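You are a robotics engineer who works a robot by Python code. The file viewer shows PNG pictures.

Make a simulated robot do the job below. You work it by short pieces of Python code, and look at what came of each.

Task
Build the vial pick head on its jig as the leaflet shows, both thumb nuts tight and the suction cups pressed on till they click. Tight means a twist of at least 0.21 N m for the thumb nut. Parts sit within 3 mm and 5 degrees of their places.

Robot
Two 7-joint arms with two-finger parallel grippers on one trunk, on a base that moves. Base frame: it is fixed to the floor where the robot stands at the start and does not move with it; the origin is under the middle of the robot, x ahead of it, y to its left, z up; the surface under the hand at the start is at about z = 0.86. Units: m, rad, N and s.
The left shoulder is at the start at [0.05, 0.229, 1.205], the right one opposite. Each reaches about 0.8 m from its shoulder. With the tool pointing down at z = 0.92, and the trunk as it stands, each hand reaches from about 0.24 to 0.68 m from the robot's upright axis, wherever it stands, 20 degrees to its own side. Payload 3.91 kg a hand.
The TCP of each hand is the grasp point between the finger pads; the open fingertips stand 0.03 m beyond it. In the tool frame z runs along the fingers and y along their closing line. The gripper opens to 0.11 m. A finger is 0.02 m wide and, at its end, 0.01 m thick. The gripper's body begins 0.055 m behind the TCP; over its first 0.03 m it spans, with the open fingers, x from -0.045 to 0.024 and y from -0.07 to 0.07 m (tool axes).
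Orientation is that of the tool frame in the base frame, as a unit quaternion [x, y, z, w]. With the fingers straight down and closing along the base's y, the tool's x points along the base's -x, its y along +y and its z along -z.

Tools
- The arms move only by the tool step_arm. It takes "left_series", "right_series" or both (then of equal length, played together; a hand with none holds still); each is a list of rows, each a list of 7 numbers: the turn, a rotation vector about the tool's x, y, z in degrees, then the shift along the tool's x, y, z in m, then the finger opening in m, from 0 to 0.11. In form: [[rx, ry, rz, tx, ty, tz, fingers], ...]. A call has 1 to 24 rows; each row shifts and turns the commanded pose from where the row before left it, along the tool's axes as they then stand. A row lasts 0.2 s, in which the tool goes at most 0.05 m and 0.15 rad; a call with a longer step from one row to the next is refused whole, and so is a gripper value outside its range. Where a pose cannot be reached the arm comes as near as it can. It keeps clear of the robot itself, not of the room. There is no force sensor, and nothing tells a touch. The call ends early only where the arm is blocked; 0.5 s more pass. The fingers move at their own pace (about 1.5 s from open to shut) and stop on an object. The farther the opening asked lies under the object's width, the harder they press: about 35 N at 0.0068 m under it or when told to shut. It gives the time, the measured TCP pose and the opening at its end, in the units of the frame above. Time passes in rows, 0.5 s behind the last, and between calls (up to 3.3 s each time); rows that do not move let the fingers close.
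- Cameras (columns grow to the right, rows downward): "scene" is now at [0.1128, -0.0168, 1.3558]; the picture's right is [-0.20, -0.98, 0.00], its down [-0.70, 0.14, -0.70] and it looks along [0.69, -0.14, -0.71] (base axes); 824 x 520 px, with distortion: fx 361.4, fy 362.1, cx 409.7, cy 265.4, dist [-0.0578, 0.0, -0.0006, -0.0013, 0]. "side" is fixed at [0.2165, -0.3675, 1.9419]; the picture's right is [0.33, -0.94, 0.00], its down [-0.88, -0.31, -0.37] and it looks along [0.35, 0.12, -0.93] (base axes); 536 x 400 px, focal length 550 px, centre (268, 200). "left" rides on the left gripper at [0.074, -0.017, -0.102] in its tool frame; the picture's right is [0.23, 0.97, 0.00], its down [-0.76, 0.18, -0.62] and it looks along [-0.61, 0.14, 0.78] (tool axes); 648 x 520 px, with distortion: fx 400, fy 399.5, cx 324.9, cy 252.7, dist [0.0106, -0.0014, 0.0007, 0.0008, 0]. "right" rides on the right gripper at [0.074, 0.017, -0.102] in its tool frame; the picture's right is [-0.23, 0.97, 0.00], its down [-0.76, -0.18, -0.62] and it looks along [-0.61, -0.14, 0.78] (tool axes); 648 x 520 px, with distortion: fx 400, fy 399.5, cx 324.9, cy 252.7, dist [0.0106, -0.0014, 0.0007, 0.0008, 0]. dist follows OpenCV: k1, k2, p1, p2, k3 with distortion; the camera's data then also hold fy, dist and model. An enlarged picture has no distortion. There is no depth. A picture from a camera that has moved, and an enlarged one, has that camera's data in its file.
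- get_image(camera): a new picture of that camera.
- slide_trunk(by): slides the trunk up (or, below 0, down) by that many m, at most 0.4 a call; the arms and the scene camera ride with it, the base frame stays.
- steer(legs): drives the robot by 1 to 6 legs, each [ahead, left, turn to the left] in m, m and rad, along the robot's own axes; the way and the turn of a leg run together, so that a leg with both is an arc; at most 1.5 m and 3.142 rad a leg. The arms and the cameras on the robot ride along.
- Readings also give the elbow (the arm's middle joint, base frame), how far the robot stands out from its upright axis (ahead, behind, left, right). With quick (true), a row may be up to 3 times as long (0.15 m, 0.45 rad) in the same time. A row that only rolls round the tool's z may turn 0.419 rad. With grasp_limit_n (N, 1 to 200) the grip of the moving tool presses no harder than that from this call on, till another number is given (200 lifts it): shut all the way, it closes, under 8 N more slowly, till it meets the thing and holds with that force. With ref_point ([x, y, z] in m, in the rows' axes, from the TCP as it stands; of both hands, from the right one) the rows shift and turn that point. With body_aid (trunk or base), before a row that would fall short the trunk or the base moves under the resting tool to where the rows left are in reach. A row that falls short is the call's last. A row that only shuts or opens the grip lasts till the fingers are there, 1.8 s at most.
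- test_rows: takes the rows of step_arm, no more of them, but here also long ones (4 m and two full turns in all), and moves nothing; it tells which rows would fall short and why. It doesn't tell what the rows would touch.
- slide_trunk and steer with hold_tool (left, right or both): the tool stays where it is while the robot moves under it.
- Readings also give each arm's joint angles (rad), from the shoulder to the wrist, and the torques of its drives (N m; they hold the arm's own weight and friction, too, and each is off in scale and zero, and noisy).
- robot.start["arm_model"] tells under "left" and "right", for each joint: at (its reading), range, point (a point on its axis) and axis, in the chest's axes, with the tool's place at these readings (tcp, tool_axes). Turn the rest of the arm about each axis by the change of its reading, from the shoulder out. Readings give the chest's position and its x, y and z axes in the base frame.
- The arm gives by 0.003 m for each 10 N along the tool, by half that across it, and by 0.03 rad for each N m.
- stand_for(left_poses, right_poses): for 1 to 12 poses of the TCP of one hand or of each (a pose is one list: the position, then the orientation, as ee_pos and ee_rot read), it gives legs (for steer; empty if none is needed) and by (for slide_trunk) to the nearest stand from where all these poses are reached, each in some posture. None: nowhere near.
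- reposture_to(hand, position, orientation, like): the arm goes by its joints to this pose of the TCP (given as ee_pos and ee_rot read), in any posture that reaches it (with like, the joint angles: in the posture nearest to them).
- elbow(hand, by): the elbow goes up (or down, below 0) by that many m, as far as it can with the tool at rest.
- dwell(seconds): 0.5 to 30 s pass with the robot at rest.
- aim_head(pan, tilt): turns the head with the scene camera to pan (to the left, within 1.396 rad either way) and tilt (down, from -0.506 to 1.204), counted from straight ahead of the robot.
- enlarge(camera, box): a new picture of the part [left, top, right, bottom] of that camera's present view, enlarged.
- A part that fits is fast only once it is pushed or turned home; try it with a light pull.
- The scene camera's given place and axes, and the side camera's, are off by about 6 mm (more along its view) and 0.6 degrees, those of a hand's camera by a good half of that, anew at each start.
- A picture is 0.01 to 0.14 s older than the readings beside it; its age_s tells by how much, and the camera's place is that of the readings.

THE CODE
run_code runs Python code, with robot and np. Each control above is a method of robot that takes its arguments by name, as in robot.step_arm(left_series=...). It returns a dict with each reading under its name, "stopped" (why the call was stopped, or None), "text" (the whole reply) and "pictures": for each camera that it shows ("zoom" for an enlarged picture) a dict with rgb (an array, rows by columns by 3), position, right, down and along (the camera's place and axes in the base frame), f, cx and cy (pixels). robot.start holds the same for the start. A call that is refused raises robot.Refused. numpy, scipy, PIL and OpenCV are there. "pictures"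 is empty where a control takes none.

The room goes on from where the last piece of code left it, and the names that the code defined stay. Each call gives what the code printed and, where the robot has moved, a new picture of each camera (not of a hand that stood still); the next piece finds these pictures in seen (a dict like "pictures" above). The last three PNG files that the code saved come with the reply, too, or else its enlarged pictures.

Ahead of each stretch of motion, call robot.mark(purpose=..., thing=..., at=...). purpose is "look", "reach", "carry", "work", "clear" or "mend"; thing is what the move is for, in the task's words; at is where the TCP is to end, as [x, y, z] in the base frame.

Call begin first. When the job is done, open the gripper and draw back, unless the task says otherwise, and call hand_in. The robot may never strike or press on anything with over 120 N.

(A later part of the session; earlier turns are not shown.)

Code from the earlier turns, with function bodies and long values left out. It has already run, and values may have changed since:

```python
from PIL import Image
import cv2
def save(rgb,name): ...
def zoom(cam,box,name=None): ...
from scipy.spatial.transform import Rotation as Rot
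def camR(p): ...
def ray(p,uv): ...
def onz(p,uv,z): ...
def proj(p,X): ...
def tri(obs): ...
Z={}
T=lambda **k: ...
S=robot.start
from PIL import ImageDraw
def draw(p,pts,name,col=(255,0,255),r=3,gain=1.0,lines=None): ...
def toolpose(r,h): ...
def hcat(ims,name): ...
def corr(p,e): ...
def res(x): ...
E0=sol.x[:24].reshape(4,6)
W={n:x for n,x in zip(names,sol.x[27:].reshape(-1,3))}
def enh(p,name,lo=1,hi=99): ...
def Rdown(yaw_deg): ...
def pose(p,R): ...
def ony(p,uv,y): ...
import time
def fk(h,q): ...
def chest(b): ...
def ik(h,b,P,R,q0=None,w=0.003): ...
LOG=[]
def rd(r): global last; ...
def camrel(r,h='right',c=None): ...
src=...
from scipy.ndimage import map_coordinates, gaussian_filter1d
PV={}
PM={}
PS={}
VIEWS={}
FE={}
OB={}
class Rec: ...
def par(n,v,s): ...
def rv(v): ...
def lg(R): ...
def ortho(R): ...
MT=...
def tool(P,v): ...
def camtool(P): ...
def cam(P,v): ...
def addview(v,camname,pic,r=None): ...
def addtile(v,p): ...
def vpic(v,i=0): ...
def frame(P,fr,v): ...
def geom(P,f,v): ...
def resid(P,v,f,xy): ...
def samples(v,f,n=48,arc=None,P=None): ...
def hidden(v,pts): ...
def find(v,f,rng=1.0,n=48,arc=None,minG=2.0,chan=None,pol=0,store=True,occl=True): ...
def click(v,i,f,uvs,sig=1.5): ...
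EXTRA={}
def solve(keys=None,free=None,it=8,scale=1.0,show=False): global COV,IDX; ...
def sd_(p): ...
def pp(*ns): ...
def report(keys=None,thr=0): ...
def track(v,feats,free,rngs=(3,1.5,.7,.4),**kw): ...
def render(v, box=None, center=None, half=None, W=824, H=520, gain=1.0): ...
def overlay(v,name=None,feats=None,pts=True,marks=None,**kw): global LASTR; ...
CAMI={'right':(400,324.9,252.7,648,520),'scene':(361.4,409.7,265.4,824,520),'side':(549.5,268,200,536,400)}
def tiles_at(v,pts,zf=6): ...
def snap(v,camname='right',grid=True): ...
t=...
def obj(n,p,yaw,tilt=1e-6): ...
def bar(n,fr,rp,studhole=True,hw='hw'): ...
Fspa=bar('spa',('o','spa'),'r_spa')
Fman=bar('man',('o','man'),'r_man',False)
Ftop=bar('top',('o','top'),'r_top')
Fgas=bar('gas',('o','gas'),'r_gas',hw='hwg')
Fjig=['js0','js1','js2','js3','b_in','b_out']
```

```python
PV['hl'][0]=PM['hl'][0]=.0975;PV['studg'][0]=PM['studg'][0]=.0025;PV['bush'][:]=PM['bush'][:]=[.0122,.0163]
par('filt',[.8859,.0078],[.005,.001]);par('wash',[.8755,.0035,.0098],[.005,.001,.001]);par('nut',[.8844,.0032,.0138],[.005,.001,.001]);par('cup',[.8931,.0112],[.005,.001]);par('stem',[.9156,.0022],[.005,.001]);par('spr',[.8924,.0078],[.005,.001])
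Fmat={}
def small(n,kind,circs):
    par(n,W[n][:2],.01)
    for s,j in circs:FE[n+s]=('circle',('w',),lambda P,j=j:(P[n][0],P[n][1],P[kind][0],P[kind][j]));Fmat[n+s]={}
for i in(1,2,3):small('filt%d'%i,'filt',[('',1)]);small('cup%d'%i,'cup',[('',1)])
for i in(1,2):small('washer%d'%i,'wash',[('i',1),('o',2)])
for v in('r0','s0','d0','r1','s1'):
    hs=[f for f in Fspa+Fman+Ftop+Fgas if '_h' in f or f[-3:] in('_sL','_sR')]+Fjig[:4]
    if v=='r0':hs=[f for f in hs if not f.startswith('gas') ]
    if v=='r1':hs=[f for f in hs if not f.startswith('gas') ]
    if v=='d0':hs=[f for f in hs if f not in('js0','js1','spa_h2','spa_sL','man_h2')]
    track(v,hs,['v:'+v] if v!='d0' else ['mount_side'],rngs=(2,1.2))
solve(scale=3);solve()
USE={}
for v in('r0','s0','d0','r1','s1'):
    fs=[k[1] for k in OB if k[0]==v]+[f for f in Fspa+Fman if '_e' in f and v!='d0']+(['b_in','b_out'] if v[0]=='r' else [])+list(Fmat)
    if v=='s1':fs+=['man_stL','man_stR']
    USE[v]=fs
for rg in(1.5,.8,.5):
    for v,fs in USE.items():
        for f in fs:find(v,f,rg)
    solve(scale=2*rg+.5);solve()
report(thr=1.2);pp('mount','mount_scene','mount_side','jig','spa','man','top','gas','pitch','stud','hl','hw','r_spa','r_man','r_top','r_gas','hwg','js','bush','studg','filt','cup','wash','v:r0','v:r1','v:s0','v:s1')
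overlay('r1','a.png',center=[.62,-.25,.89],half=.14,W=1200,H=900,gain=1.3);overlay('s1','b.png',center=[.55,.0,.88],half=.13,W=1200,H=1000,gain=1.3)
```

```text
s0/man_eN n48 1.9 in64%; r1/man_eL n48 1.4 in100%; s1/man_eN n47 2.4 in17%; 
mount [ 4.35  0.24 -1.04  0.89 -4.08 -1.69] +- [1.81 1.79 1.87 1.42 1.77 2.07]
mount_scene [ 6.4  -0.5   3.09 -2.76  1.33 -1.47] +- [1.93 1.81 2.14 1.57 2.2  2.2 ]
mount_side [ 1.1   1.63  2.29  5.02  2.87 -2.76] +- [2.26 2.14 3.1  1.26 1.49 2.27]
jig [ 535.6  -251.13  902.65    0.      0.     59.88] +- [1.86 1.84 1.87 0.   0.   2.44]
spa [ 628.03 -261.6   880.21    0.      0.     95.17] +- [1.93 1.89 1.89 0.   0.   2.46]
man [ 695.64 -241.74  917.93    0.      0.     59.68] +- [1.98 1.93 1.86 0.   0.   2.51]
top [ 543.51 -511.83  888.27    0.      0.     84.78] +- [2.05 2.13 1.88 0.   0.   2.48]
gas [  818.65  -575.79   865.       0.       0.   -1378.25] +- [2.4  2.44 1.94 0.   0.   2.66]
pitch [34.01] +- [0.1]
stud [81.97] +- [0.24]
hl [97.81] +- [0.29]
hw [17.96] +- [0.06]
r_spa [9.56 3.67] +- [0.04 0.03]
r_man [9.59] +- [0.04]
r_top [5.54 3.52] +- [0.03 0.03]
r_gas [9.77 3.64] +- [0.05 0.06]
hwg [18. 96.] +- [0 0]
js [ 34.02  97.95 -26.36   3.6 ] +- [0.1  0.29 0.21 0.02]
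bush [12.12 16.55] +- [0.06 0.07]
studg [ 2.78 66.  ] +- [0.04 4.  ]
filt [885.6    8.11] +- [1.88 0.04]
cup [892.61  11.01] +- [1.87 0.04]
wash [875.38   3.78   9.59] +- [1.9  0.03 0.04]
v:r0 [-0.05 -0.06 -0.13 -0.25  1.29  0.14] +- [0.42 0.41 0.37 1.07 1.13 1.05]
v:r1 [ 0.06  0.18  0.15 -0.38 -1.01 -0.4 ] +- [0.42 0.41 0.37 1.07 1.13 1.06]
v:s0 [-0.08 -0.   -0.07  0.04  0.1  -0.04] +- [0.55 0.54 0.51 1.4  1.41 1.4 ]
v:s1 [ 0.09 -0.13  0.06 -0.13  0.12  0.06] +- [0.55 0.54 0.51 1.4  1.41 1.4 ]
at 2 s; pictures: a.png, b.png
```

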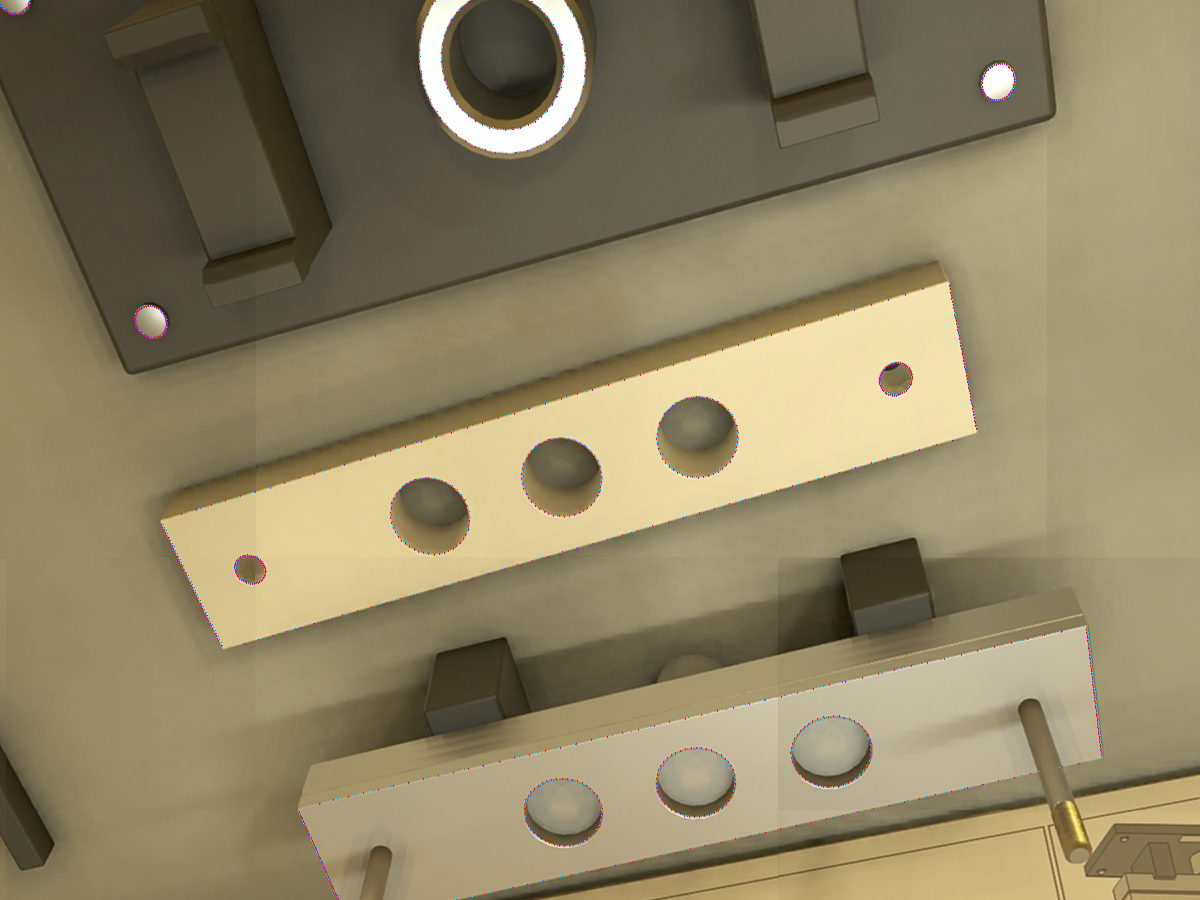

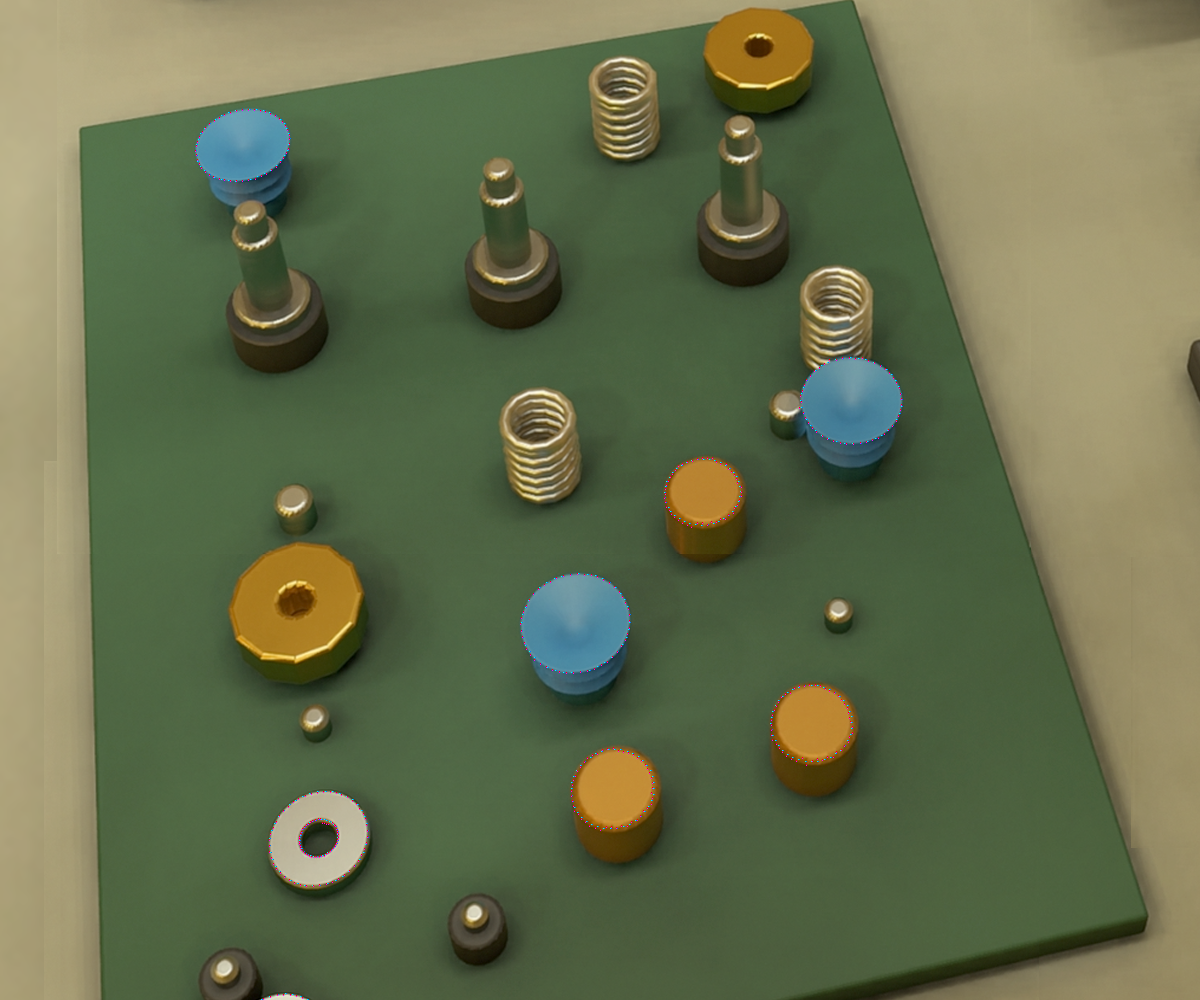

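```python
for n,val in(('pitch',.034),('stud',.082),('hl',.098),('hw',.018)):par(n,val,1e-6)
par('fg',[.01,.001,.03],[.0004,.0008,.0005])
GAP={}
def fingerfeats(g,tag):
    out=[]
    for s,n in((1,'p'),(-1,'m')):
        y=lambda P,s=s:s*(g/2+P['fg'][1])
        FE['f%s_tip%s'%(tag,n)]=('line',('T',),lambda P,y=y:((-.008,y(P),P['fg'][2]),(.008,y(P),P['fg'][2])))
        FE['f%s_back%s'%(tag,n)]=('line',('T',),lambda P,y=y:((-P['fg'][0],y(P),.027),(-P['fg'][0],y(P),-.005)))
        FE['f%s_end%s'%(tag,n)]=('line',('T',),lambda P,s=s,y=y:((P['fg'][0],y(P)+s*.0005,P['fg'][2]),(P['fg'][0],y(P)+s*.003,P['fg'][2])))
        out+=['f%s_%s%s'%(tag,k,n) for k in('tip','back','end')]
    return out
Ff=fingerfeats(.11,'110')
addtile('r1',zoom('right',[430,110,538,197]));addtile('r1',zoom('right',[110,180,218,267]))
for rg in(2,1,.6):
    for f in Ff:find('r1',f,rg,occl=False,n=24)
    solve(scale=3*rg);solve()
report([('r1',f) for f in Ff]);pp('mount','fg','jig','man','spa','gas')
p0,R0=tool(PV,'r1')
hcat([overlay('r1',feats=Ff,center=p0+R0@[0,s*.056,.022],half=.022,W=600,H=600,gain=1.8) for s in(-1,1)],'a.png')
B=(0.1435,0.0215,2.0)
tgt=np.array([.67,-.205,1.09]);q1,e,el=ik('right',B,tgt,Rdown(-86.6),[2.05,.6,-1.9,1.8,-1.2,1.5,-.6]);print(q1,e,el)
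q0=np.array(last['right_joint angles']);c,Rc=chest(B)
for s in np.linspace(0,1,11):
    p,R,pts=fk('right',q0+s*(q1-q0));print(round(s,1),c+Rc@p,(Rc@R)[:,2],'elb',c+Rc@pts[3])
```

```text
r1/f110_tipp n24 0.3 in100%; r1/f110_backp n24 0.3 in87%; r1/f110_endp n24 0.1 in100%; r1/f110_tipm n11 0.9 in54%; r1/f110_backm n16 6.4 in12%; 
mount [ 4.25  1.32 -2.32  0.93 -3.84 -1.2 ] +- [0.2  0.39 1.36 1.28 1.21 0.46]
fg [10.05  0.32 30.08] +- [0.09 0.5  0.49]
jig [ 535.83 -251.11  903.74    0.      0.     59.55] +- [0.78 0.43 1.26 0.   0.   1.29]
man [ 696.16 -241.76  918.96    0.      0.     58.67] +- [0.78 0.5  1.26 0.   0.   1.38]
spa [ 628.42 -261.62  881.21    0.      0.     94.68] +- [0.78 0.46 1.25 0.   0.   1.31]
gas [  818.92  -575.98   866.12     0.       0.   -1378.15] +- [0.93 0.64 1.31 0.   0.   1.68]
[ 1.9821  0.7306 -1.9538  1.4959 -1.2611  1.4983 -0.9   ] 2.5186023528778632e-05 [ 0.434  -0.3907  1.2957]
0.0 [ 0.5495 -0.225   1.1982] [-0.0008  0.0009 -1.    ] elb [ 0.308  -0.4009  1.422 ]
0.1 [ 0.5485 -0.3115  1.2135] [ 0.092   0.0803 -0.9925] elb [ 0.2535 -0.4426  1.3992]
0.2 [ 0.5371 -0.3775  1.202 ] [ 0.1584  0.1855 -0.9698] elb [ 0.2145 -0.4761  1.3574]
0.3 [ 0.5306 -0.4136  1.1685] [ 0.1938  0.307  -0.9318] elb [ 0.1971 -0.4998  1.3048]
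0.4 [ 0.5375 -0.4169  1.1252] [ 0.191   0.4271 -0.8838] elb [ 0.2037 -0.5128  1.2516]
0.5 [ 0.5573 -0.3909  1.086 ] [ 0.1464  0.5222 -0.8402] elb [ 0.2322 -0.5147  1.2077]
0.6 [ 0.5835 -0.3446  1.0596] [ 0.0687  0.5674 -0.8206] elb [ 0.2766 -0.5061  1.1814]
0.7 [ 0.609  -0.2908  1.0482] [-0.0175  0.5421 -0.8401] elb [ 0.3283 -0.4879  1.1779]
0.8 [ 0.6304 -0.2429  1.0496] [-0.0762  0.4353 -0.897 ] elb [ 0.3775 -0.4615  1.1981]
0.9 [ 0.6495 -0.2121  1.0624] [-0.0746  0.2491 -0.9656] elb [ 0.4151 -0.4286  1.2394]
1.0 [ 0.67  -0.205  1.09 ] [ 0. -0. -1.] elb [ 0.434  -0.3907  1.2957]
at 2 s; pictures: a.png
```

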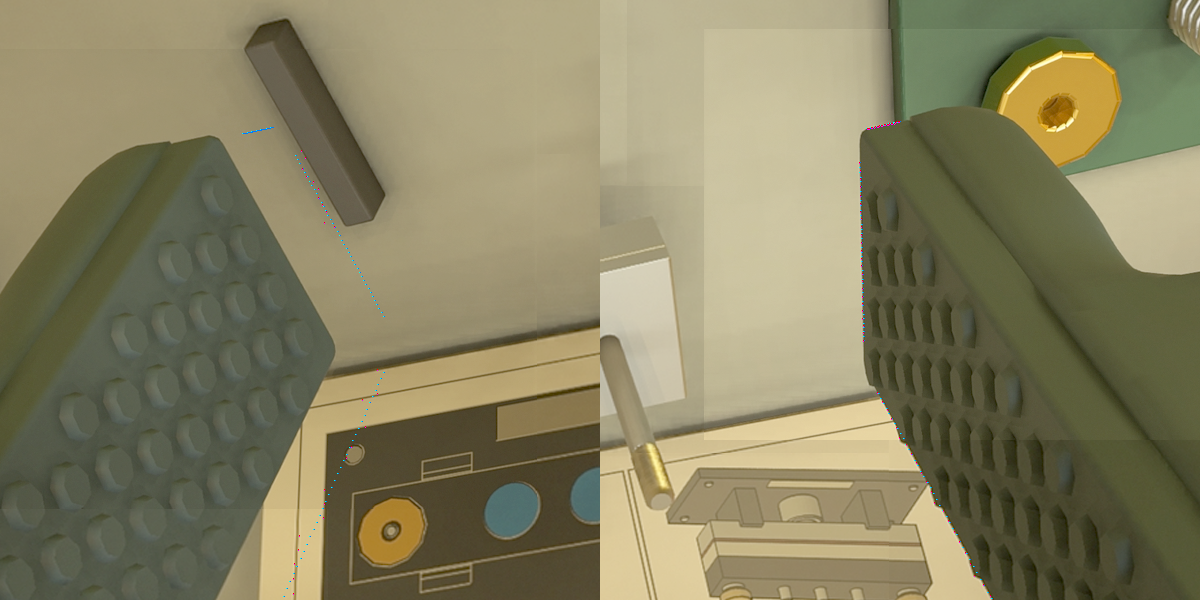

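```python
for f in Ff:OB.pop(('r1',f),None)
PV['fg'][:]=[.0101,.0016,.0291];PS['fg'][:]=[.0004,.002,.0007];PV['mount'][:]=E0[3]
for f in Ff:find('r1',f,1.5,occl=False,n=24)
solve(scale=5);solve()
for f in Ff:find('r1',f,.6,occl=False,n=24)
solve(scale=2);solve()
report([('r1',f) for f in Ff]);pp('mount','fg','jig','man','spa','gas')
p0,R0=tool(PV,'r1')
hcat([overlay('r1',feats=Ff,center=p0+R0@[0,s*.056,.022],half=.022,W=600,H=600,gain=1.8) for s in(-1,1)],'a.png')
tgt=np.array([.67,-.195,1.11]);q1,e,el=ik('right',B,tgt,Rdown(-86.6),[2.05,.6,-1.9,1.8,-1.2,1.5,-.6])
robot.mark(purpose='reach',thing='manifold',at=tgt.tolist())
ps=pose(tgt,Rdown(-86.6))
r=rd(robot.reposture_to(hand='right',position=ps[:3],orientation=ps[3:],like=[float(x) for x in q1]))
CP,CR=tgt.copy(),Rdown(-86.6)
```

```text
r1/f110_tipp n22 1.6 in54%; r1/f110_backp n24 0.5 in83%; r1/f110_endp n24 0.8 in75%; r1/f110_tipm n24 0.1 in100%; r1/f110_backm n14 7.9 in21%; r1/f110_endm n24 0.1 in100%; 
mount [ 5.25 -0.34  0.73  1.06 -1.52 -4.01] +- [0.17 0.46 1.61 1.25 0.91 0.3 ]
fg [11.2   1.66 29.62] +- [0.13 0.64 0.68]
jig [ 536.7  -249.81  900.41    0.      0.     62.81] +- [0.91 0.45 1.45 0.   0.   1.11]
man [ 697.   -239.94  915.61    0.      0.     61.93] +- [0.91 0.5  1.45 0.   0.   1.21]
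spa [ 629.32 -260.02  877.87    0.      0.     97.94] +- [0.91 0.48 1.45 0.   0.   1.13]
gas [  820.85  -573.77   862.76     0.       0.   -1374.87] +- [1.01 0.62 1.49 0.   0.   1.54]
t 6.9 stopped None R [0.6701, -0.1941, 1.1094] [0.686, 0.728, -0.002, 0.001] gap 0.11 
  q [1.993, 0.702, -1.913, 1.475, -1.25, 1.548, -0.881] tq [14.32, -1.49, 5.27, -2.22, -0.18, 0.06, -0.03] elb [0.4345, -0.3856, 1.3015] chest [0.145, 0.0194, 1.2056]
at 7 s; pictures: scene, right, side, a.png
```

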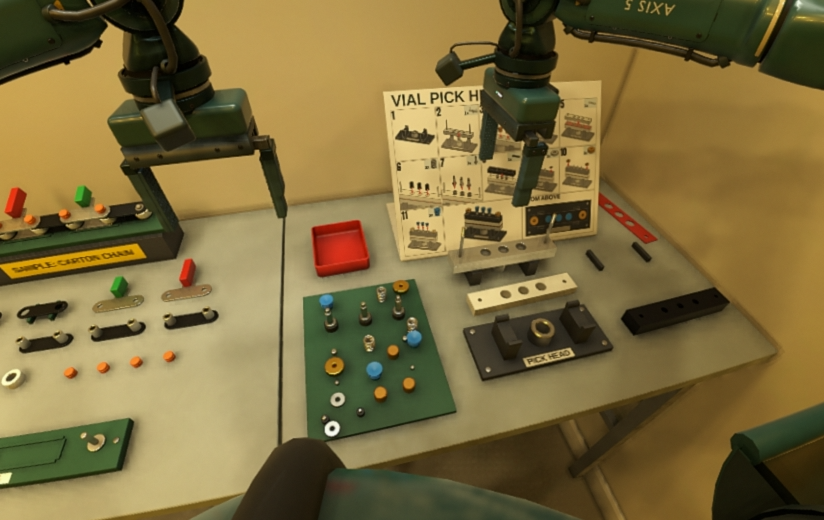

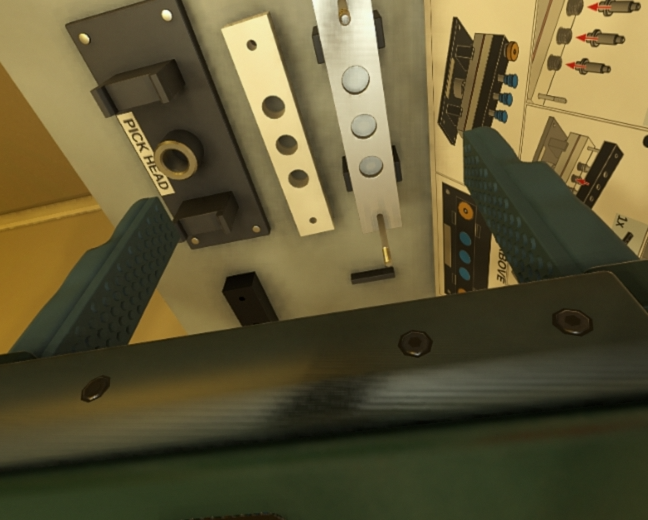

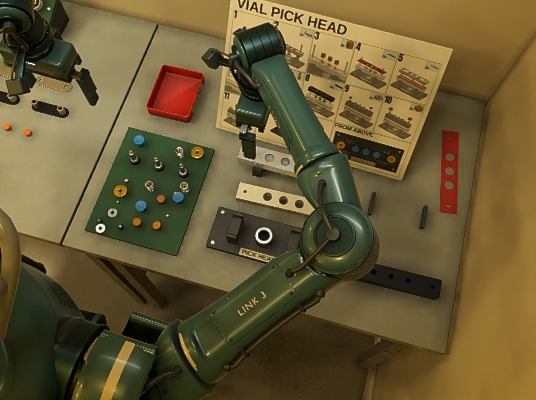

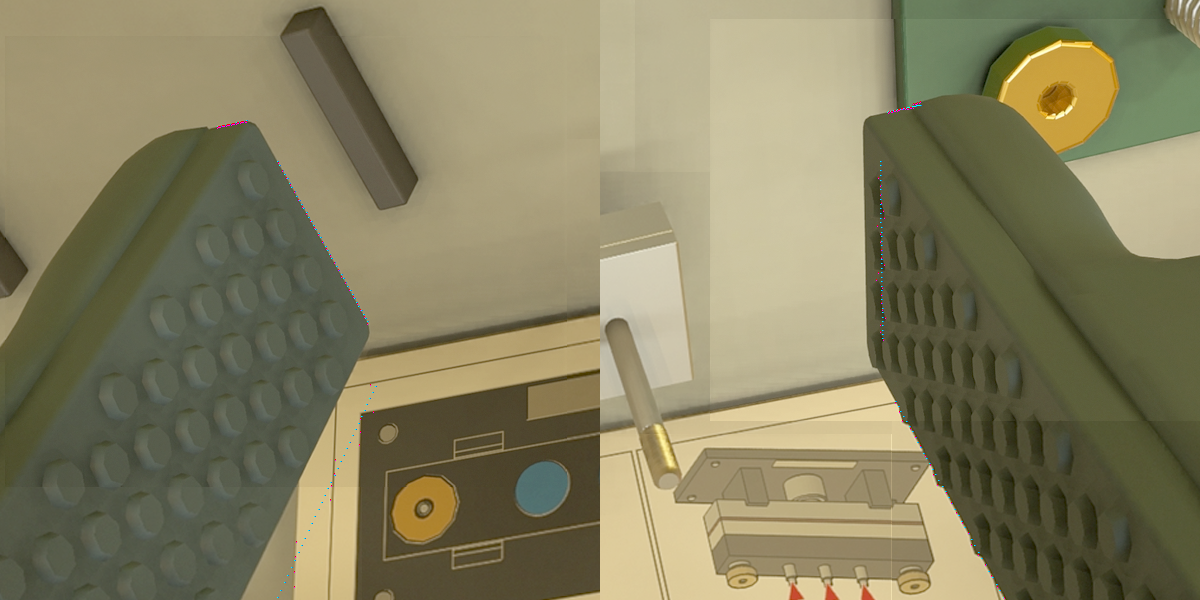

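```python
def clickr(v,f,p,uvs,sig=1.5):
    OB[(v,f)]=dict(xy=(np.array(uvs,float)-[p['cx'],p['cy']])/p['f'],sig=sig/p['f'],raw=3*sig/p['f'])
pm=render('r1',center=p0+R0@[0,-.056,.022],half=.022,W=600,H=600);pl=render('r1',center=p0+R0@[0,.056,.022],half=.022,W=600,H=600)
clickr('r1','f110_tipm',pm,[(258,127),(300,203),(340,273),(366,320)]);clickr('r1','f110_backm',pm,[(366,340),(330,417),(296,484)],3);clickr('r1','f110_endm',pm,[(212,127),(245,121)])
clickr('r1','f110_tipp',pl,[(263.5,130),(266,230),(269,340)]);clickr('r1','f110_backp',pl,[(285,378),(320,450),(360,527),(398,596)],3);clickr('r1','f110_endp',pl,[(275,115),(310,107)])
solve(scale=5);solve();pp('mount','fg')
snap('r2');snap('s2','scene');tiles_at('s2',[[.67,-.195,1.09],[.696,-.24,.92],[.696,-.16,.95],[.70,-.32,.95]])
hs=[f for f in Fspa+Fman if '_h' in f or f[-3:] in('_sL','_sR')]+Fjig[:4]
track('r2',hs,['v:r2'],rngs=(4,2,1))
USE['r2']=Fspa+[f for f in Fman if 'st' not in f]+Fjig+['top_sL']
for rg in(1,.5):
    for f in USE['r2']:find('r2',f,rg)
    solve(scale=2);solve()
report(thr=1.0);pp('mount','fg','jig','man','spa','gas','v:r0','v:r1','v:r2')
p0,R0=tool(PV,'r1')
hcat([overlay('r1',feats=Ff,center=p0+R0@[0,s*.056,.022],half=.022,W=600,H=600,gain=1.8) for s in(-1,1)],'a.png')
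overlay('r2','b.png',center=[.62,-.22,.89],half=.16,W=1300,H=1000,gain=1.3)
overlay('s2','c.png',center=[.696,-.24,.93],half=.13,W=1200,H=700,gain=1.3)
```

```text
mount [ 6.36  0.68 -0.7   0.42 -2.26 -4.34] +- [0.23 0.48 1.62 1.37 1.27 0.83]
fg [ 9.98  2.04 29.97] +- [0.14 0.64 0.68]
r0/js1 n48 1.0 in100%; r1/man_h2 n48 1.1 in100%; r0/man_eN n48 1.2 in75%; r0/man_eL n33 1.3 in96%; s0/man_eN n48 2.0 in54%; r1/man_eL n48 2.4 in0%; s1/man_eN n47 2.5 in6%; s1/filt2 n48 1.1 in81%; s1/filt3 n48 1.0 in77%; r2/man_h2 n48 1.0 in100%; 
mount [ 6.33  0.89  0.92  2.83 -2.47 -5.06] +- [0.19 0.44 0.91 0.96 1.09 0.79]
fg [ 9.87  1.38 29.72] +- [0.1  0.32 0.66]
jig [ 537.33 -248.78  900.52    0.      0.     63.58] +- [0.39 0.38 0.95 0.   0.   1.21]
man [ 697.39 -238.66  915.81    0.      0.     63.07] +- [0.38 0.42 0.95 0.   0.   1.25]
spa [ 629.86 -258.91  877.97    0.      0.     98.96] +- [0.39 0.4  0.95 0.   0.   1.22]
gas [  821.61  -572.52   863.01     0.       0.   -1374.04] +- [0.6  0.56 0.99 0.   0.   1.59]
v:r0 [-0.19 -0.07 -0.2   0.33  0.69  0.47] +- [0.36 0.36 0.32 0.93 1.   0.83]
v:r1 [ 0.03  0.76 -0.14  0.27 -1.78 -0.28] +- [0.36 0.32 0.3  0.91 1.   0.84]
v:r2 [ 0.12 -0.68  0.48  1.71  0.42 -0.12] +- [0.44 0.38 0.31 1.01 1.   0.84]
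at 7 s; pictures: a.png, b.png, c.png
```

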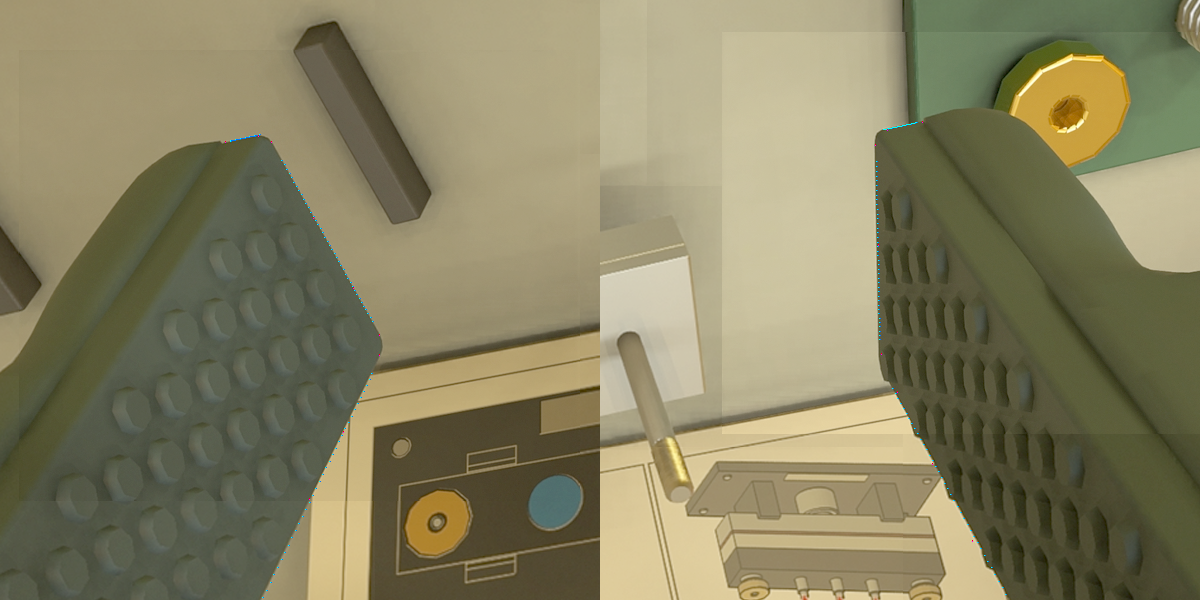

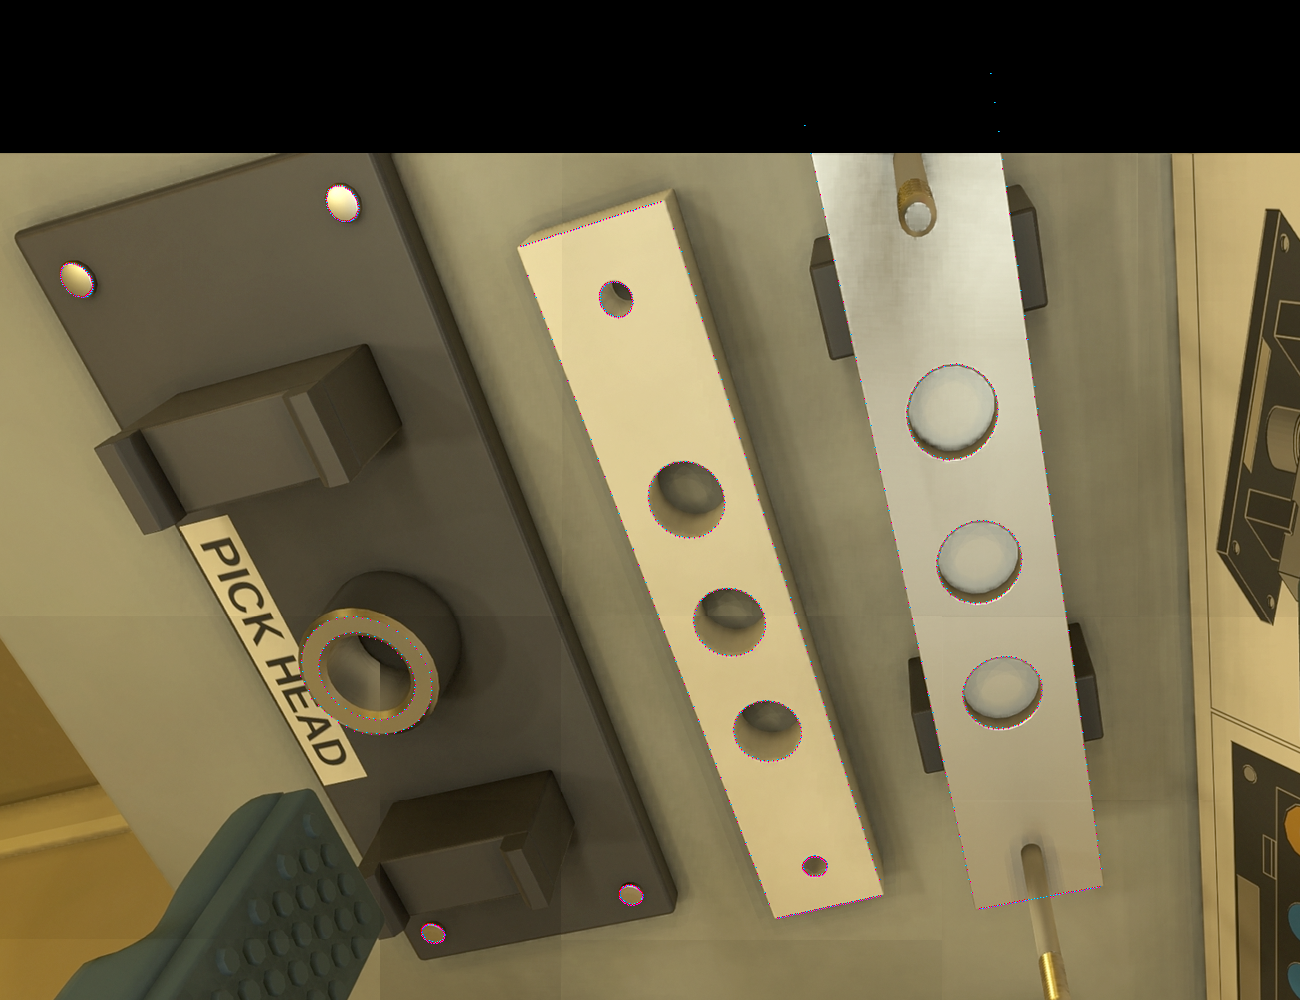

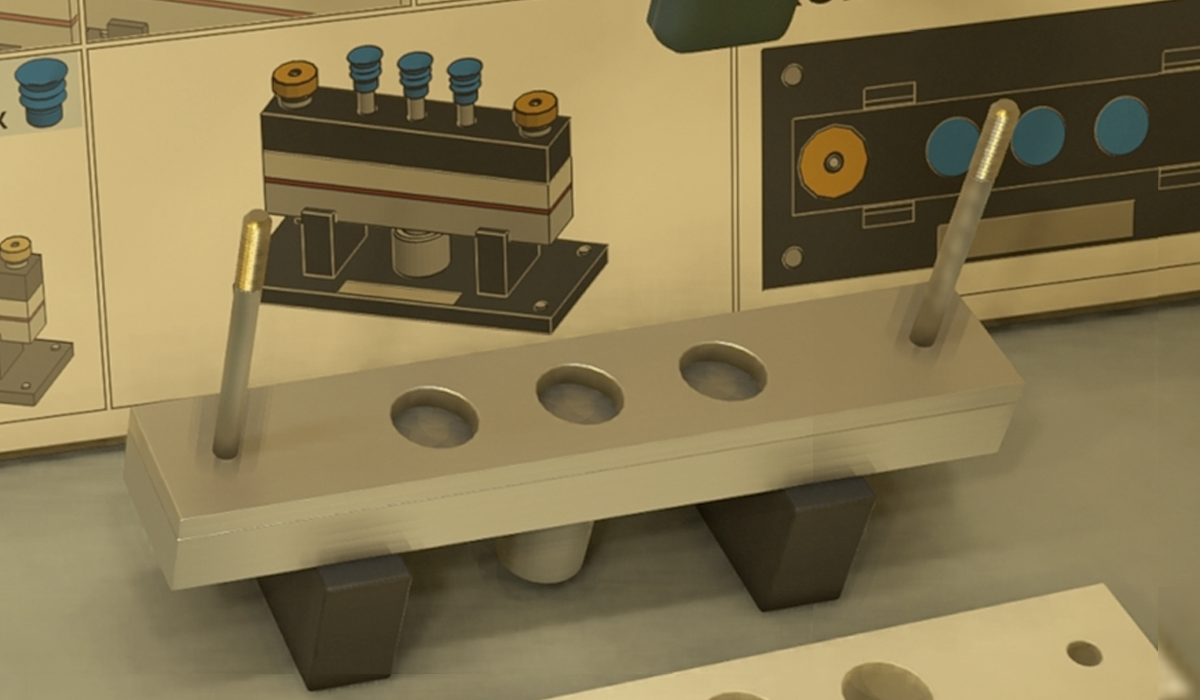

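```python
pc=LASTR
def loc(p,uv,fr,ax,val,v=None):
    o,d=ray(p,uv);t,R=frame(PV,fr,v);o=R.T@(o-t);d=R.T@d;return np.round(1000*(o+d*(val-o[ax])/d[ax]),2)
track('s2',['man_h0','man_h1','man_h2','man_eF','man_eR','man_eL'],['v:s2'],rngs=(1.5,.7))
def repose(p,v):
    c,R=cam(PV,v);q=dict(p);q.update(position=c,right=R[:,0],down=R[:,1],along=R[:,2]);return q
pc=repose(pc,'s2');M=('o','man')
print('man bottom',loc(pc,(175,588),M,0,-.018),loc(pc,(997,451),M,0,-.018),'top',loc(pc,(180,520),M,0,-.018))
print('stud tips',loc(pc,(257,214),M,0,0),loc(pc,(1003,105),M,0,0),'thread start',loc(pc,(248,286),M,0,0))
print('shank',loc(pc,(548,583),M,0,-.008),'rest foot',loc(pc,(311,690),M,0,-.025))
pj=render('s1',center=PV['jig'][:3],half=.11,W=1300,H=800,gain=1.8);Image.fromarray(pj['rgb']).save('a.png')
pj2=render('r2',center=PV['jig'][:3]+[0,.03,0],half=.08,W=1000,H=1000,gain=1.8);Image.fromarray(pj2['rgb']).save('b.png')
ps1=render('s1',center=[.59,-.42,.88],half=.2,W=1400,H=800,gain=1.8);Image.fromarray(ps1['rgb']).save('c.png')
```

```text
man bottom [-18.    97.24 -20.98] [-18.   -97.87 -21.34] top [-18.    98.09   0.15]
stud tips [ 0.   82.38 66.  ] [  0.   -81.44  65.7 ] thread start [ 0.   82.15 46.99]
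shank [ -8.     0.85 -52.23] rest foot [-25.    64.37 -54.85]
at 7 s; pictures: a.png, b.png, c.png
```

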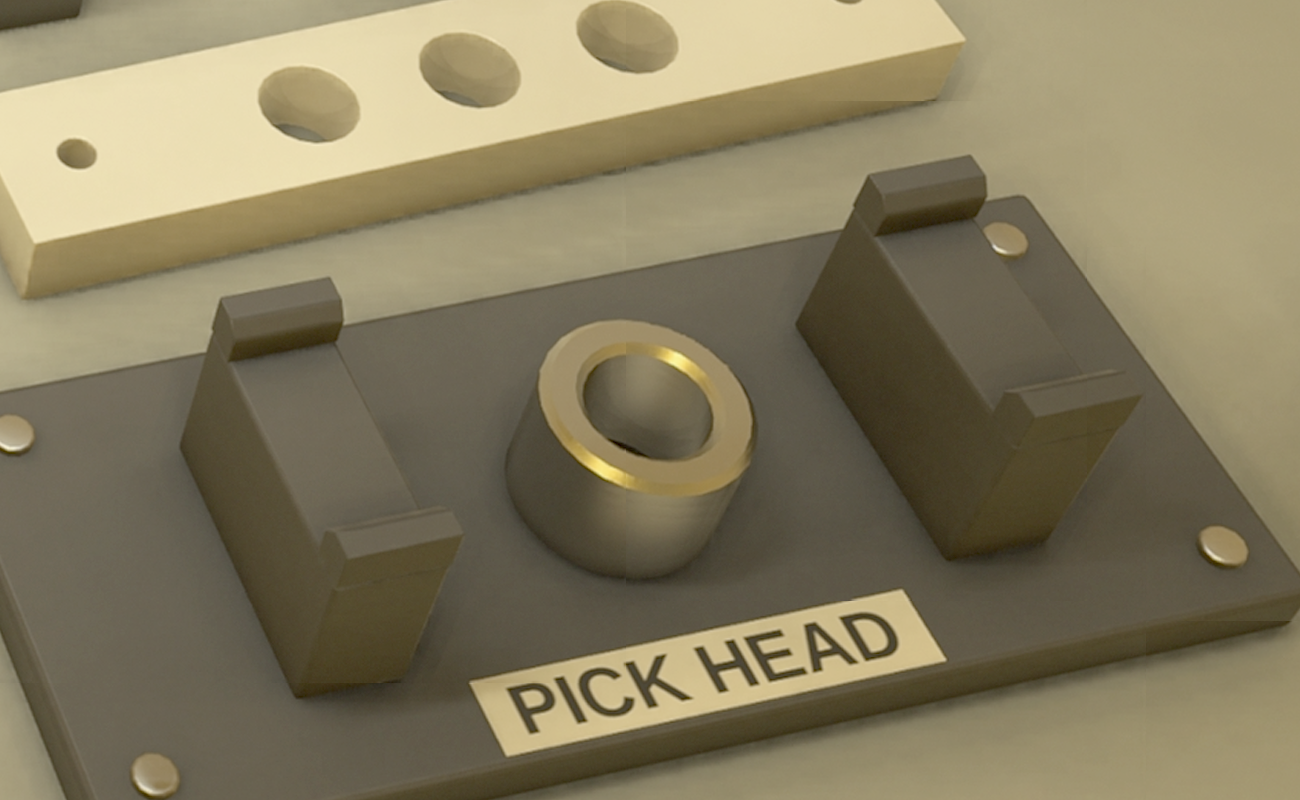

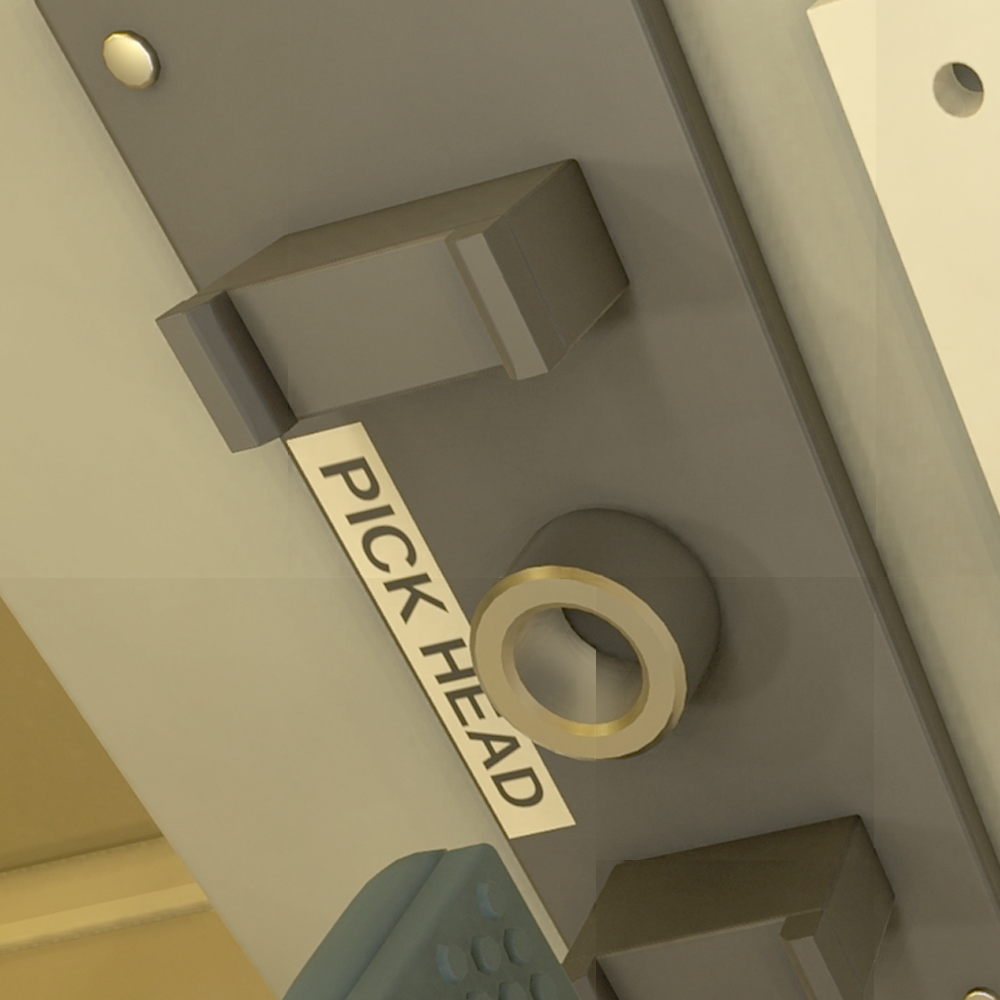

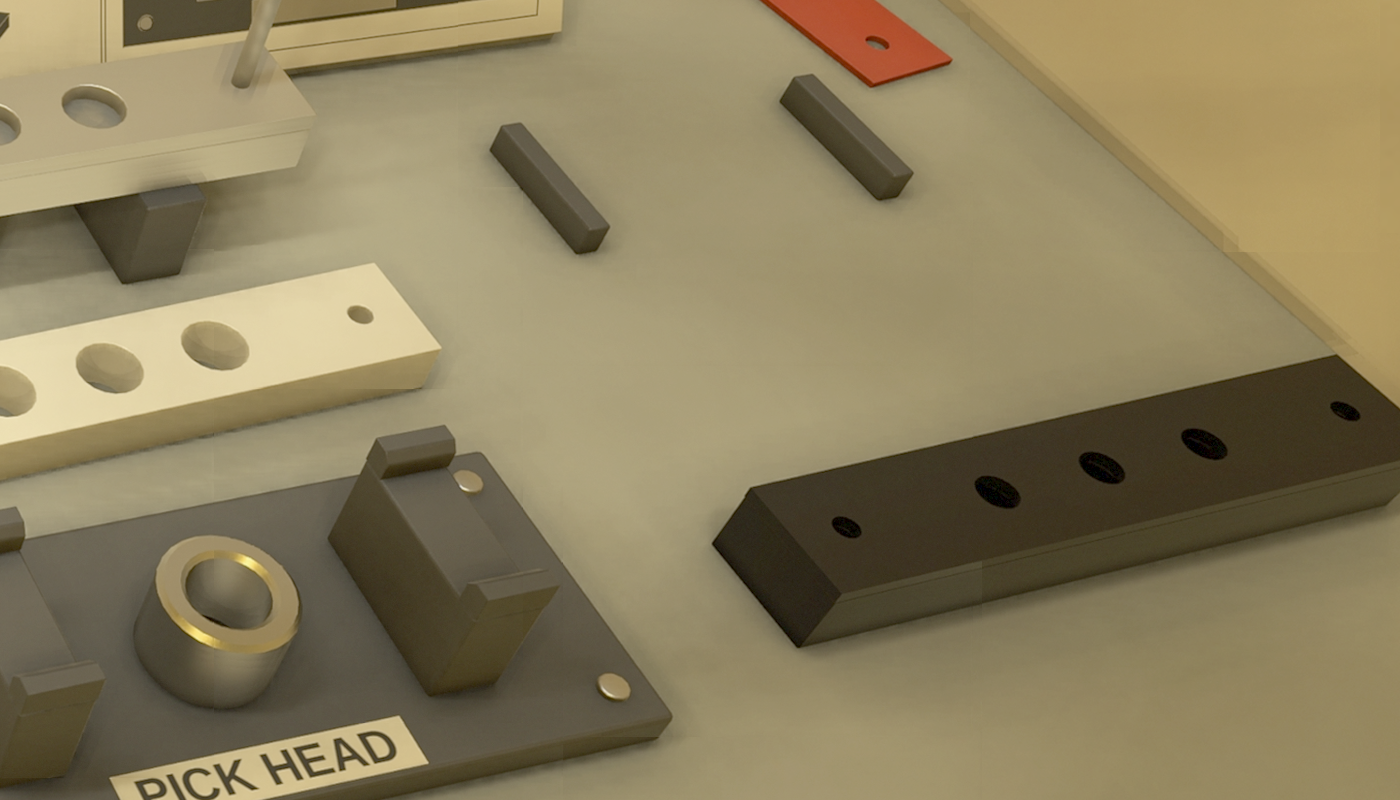

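```python
J=('o','jig')
def tl(obs,fr):
    X,e=tri(obs);t,R=frame(PV,fr,None);return np.round(1000*R.T@(X-t),2),[float(x) for x in e]
print('lug top far',tl([(pj,(220,298)),(pj2,(481,234))],J),tl([(pj,(331,278)),(pj2,(549,372))],J))
print('lug top near',tl([(pj,(345,560)),(pj2,(157,320))],J),tl([(pj,(462,533)),(pj2,(233,452))],J))
print('seat',loc(pj,(231,361),J,1,.0655),loc(pj2,(229,291),J,1,.0655),loc(pj2,(298,418),J,0,-.0185))
print('saddle foot',tl([(pj,(181,447)),(pj2,(573,159))],J))
print('label',tl([(pj,(470,684)),(pj2,(361,422))],J),tl([(pj,(504,756)),(pj2,(287,439))],J),tl([(pj,(904,589)),(pj2,(576,825))],J),tl([(pj,(946,659)),(pj2,(511,838))],J))
print('spacer bottom',loc(pj,(25,298),('o','spa'),0,-.018),loc(pj,(938,100),('o','spa'),0,-.018),PV['spa'][2])
print('top bottom',loc(ps1,(799,647),('o','top'),0,-.018),loc(ps1,(840,595),('o','top'),0,-.018),loc(ps1,(713,543),('o','top'),1,.098),PV['top'][2])
print('line on the top bar',loc(ps1,(900,590),('o','top'),0,-.018),'on manifold',loc(pc,(177,538),M,0,-.018))
```

```text
lug top far (array([25.65, 69.87, 15.74]), [0.1, 0.1]) (array([25.79, 49.94, 15.21]), [0.1, 0.1])
lug top near (array([-25.86,  69.88,  15.08]), [0.2, 0.2]) (array([-25.64,  50.21,  15.63]), [0.1, 0.1])
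seat [24.   65.5  -1.33] [-34.04  65.5  -19.85] [-18.5   50.59   6.96]
saddle foot (array([ 25.29,  69.62, -27.77]), [0.1, 0.1])
label (array([-29.2 ,  39.81, -28.5 ]), [0.0, 0.0]) (array([-42.87,  40.24, -28.13]), [0.0, 0.0]) (array([-29.02, -40.49, -28.03]), [0.1, 0.1]) (array([-42.77, -40.27, -28.05]), [0.0, 0.0])
spacer bottom [-18.    97.44 -17.02] [-18.   -98.58 -18.34] 0.877972129631908
top bottom [-18.    97.66 -25.03] [-18.    98.18  -0.64] [ 17.17  98.   -24.75] 0.8862313198615289
line on the top bar [-18.    76.7   -5.95] on manifold [-18.    98.25  -5.26]
at 7 s; pictures: none, as the robot has not moved
```

```python
src2=r'''
from scipy.spatial.transform import Slerp
def plan(P0,R0,g0,wps,v=0.04,blend=0.03,vend=None,n=None,w=0.135):
    # wps: list of (P,R,gap); smooth path with rounded corners; returns poses per row
    Ps=[np.array(P0,float)]+[np.array(x[0],float) for x in wps];Rs=[R0]+[x[1] for x in wps];gs=[g0]+[x[2] for x in wps]
    K=np.array([np.r_[p,lg(r@R0.T) if i==0 else 0*p,g] for i,(p,r,g) in enumerate(zip(Ps,Rs,gs))])
    for i in range(1,len(Rs)):K[i,3:6]=K[i-1,3:6]+lg(Rs[i]@Rs[i-1].T)
    def dist(a,b):return np.maximum(np.linalg.norm((a-b)[...,:3],axis=-1),np.linalg.norm((a-b)[...,3:6],axis=-1)*v/w)
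    L=[max(dist(K[i],K[i+1]),1e-9) for i in range(len(K)-1)];pts=[K[0]]
    for i in range(1,len(K)-1):
        bl=blend[i-1] if isinstance(blend,(list,tuple)) else blend
        a=K[i]+(K[i-1]-K[i])*min(bl/L[i-1],.5);b=K[i]+(K[i+1]-K[i])*min(bl/L[i],.5)
        for t in np.linspace(0,1,12):pts.append((1-t)**2*a+2*t*(1-t)*K[i]+t*t*b)
    pts.append(K[-1]);pts=np.array(pts);s=np.r_[0,np.cumsum(dist(pts[1:],pts[:-1])+1e-12)];T=s[-1]
    N=n or max(1,int(np.ceil(T/v)))
    while True:
        k=np.arange(N)+.5;sp_=np.minimum(1,np.minimum((k+.3)/2.0,(N-k+.0)/(vend or 2.5)));st=sp_/sp_.sum()*T
        if st.max()<=v*1.001:break
        N+=1
    q=np.array([np.interp(np.cumsum(st),s,pts[:,j]) for j in range(7)]).T
    out=[(x[:3],rv(x[3:6])@R0,x[6]) for x in q];out[-1]=(Ps[-1],Rs[-1],gs[-1]);return out
def torows(P,R,poses):
    rows=[]
    for p,r,g in poses:
        rows.append([float(x) for x in np.r_[np.degrees(lg(R.T@r)),(r if SHIFT_AFTER else R).T@(p-P),np.clip(g,0,.11)]]);P,R=p,r
    return rows
def play(poses,left=None,quiet=False,**kw):
    global CP,CR,CG
    nc=int(np.ceil(len(poses)/24));m=int(np.ceil(len(poses)/nc))
    for i in range(0,len(poses),m):
        ch=poses[i:i+m];a=dict(right_series=torows(CP,CR,ch))
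        if left is not None:a['left_series']=left[i:i+m]
        r=robot.step_arm(**a,**kw);CP,CR,CG=ch[-1][0].copy(),ch[-1][1].copy(),ch[-1][2]
        if quiet:
            globals()['last']=r;LOG.append({k:v for k,v in r.items() if k!='pictures'})
        else:rd(r)
        LOG[-1]['cmd']=(CP.copy(),CR.copy(),CG)
        p,R=toolpose(r,'right')
        if not quiet:print('  read-cmd',np.round(1000*(p-CP),1),np.round(1000*lg(R@CR.T),1),'rows',len(ch))
        if r['stopped']:print(r['text']);raise RuntimeError('stopped: %s'%r['stopped'])
    return r
def go(wps,**kw):
    pk={k:kw.pop(k) for k in('v','blend','vend','n','w') if k in kw}
    return play(plan(CP,CR,CG,wps,**pk),**kw)
def grip(g,**kw):return play([(CP,CR,g)],**kw)
def mark(purpose,thing,at):robot.mark(purpose=purpose,thing=thing,at=[round(float(x),4) for x in at])
def act(v):
    p,R=tool(PV,v);return p,R
def err(v):
    p,R=act(v);print(v,'actual-cmd mm',np.round(1000*(p-CP),2),'mrad',np.round(1000*lg(R@CR.T),2))
'''
open('lib2.py','w').write(src2);exec(src2);SHIFT_AFTER=False;CG=.11
err('r2')
ZT=PV['spa'][2]-.017
m=PV['man'];Rm_=Rdown(np.degrees(m[5])-90);g=np.r_[m[:2],m[2]-.016+.03]
poses=plan(CP,CR,CG,[(g+[0,0,.085],Rm_,.07),(g,Rm_,.06)],blend=.04)
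pl_,Rl_=toolpose(last,'left');lp=plan(pl_,Rl_,.11,[(np.array([.50,.34,1.15]),Rl_,.11)],n=len(poses)+1)
poses=plan(CP,CR,CG,[(g+[0,0,.085],Rm_,.07),(g,Rm_,.06)],blend=.04,n=len(lp));print(len(poses),len(lp))
lrows=torows(pl_,Rl_,lp)
print(robot.test_rows(right_series=torows(CP,CR,poses),left_series=lrows)['text'])
mark('reach','manifold',g);play(poses,left=lrows)
snap('r3')
hs=['man_h0','man_h1','man_h2','man_eN','man_eF'];track('r3',hs+['spa_h0','spa_h1','spa_sR'],['v:r3'],rngs=(3,1.5,.6));err('r3')
overlay('r3','a.png',center=PV['man'][:3]+[0,.01,0],half=.07,W=1200,H=900)
```

```text
r2 actual-cmd mm [ 0.13  0.4  -0.61] mrad [-1.12  2.03 -0.56]
8 8
every row is in reach
t 9.0 stopped None R [0.6982, -0.2395, 0.9295] [0.685, 0.728, 0.001, -0.001] gap 0.0604 
  q [1.658, 0.714, -2.002, 1.339, -1.41, 1.222, -1.018] tq [15.07, 0.49, 4.92, -1.05, -0.18, -0.08, 0.03] elb [0.4558, -0.3886, 1.2207] chest [0.1449, 0.0194, 1.206]
  read-cmd [ 0.8 -0.8 -0.3] [ 2.8  0.1 -2.2] rows 8
r3 actual-cmd mm [-1.43 -0.58 -1.81] mrad [ 1.38 -0.3  -0.71]
at 9 s; pictures: scene, right, left, side, a.png
```

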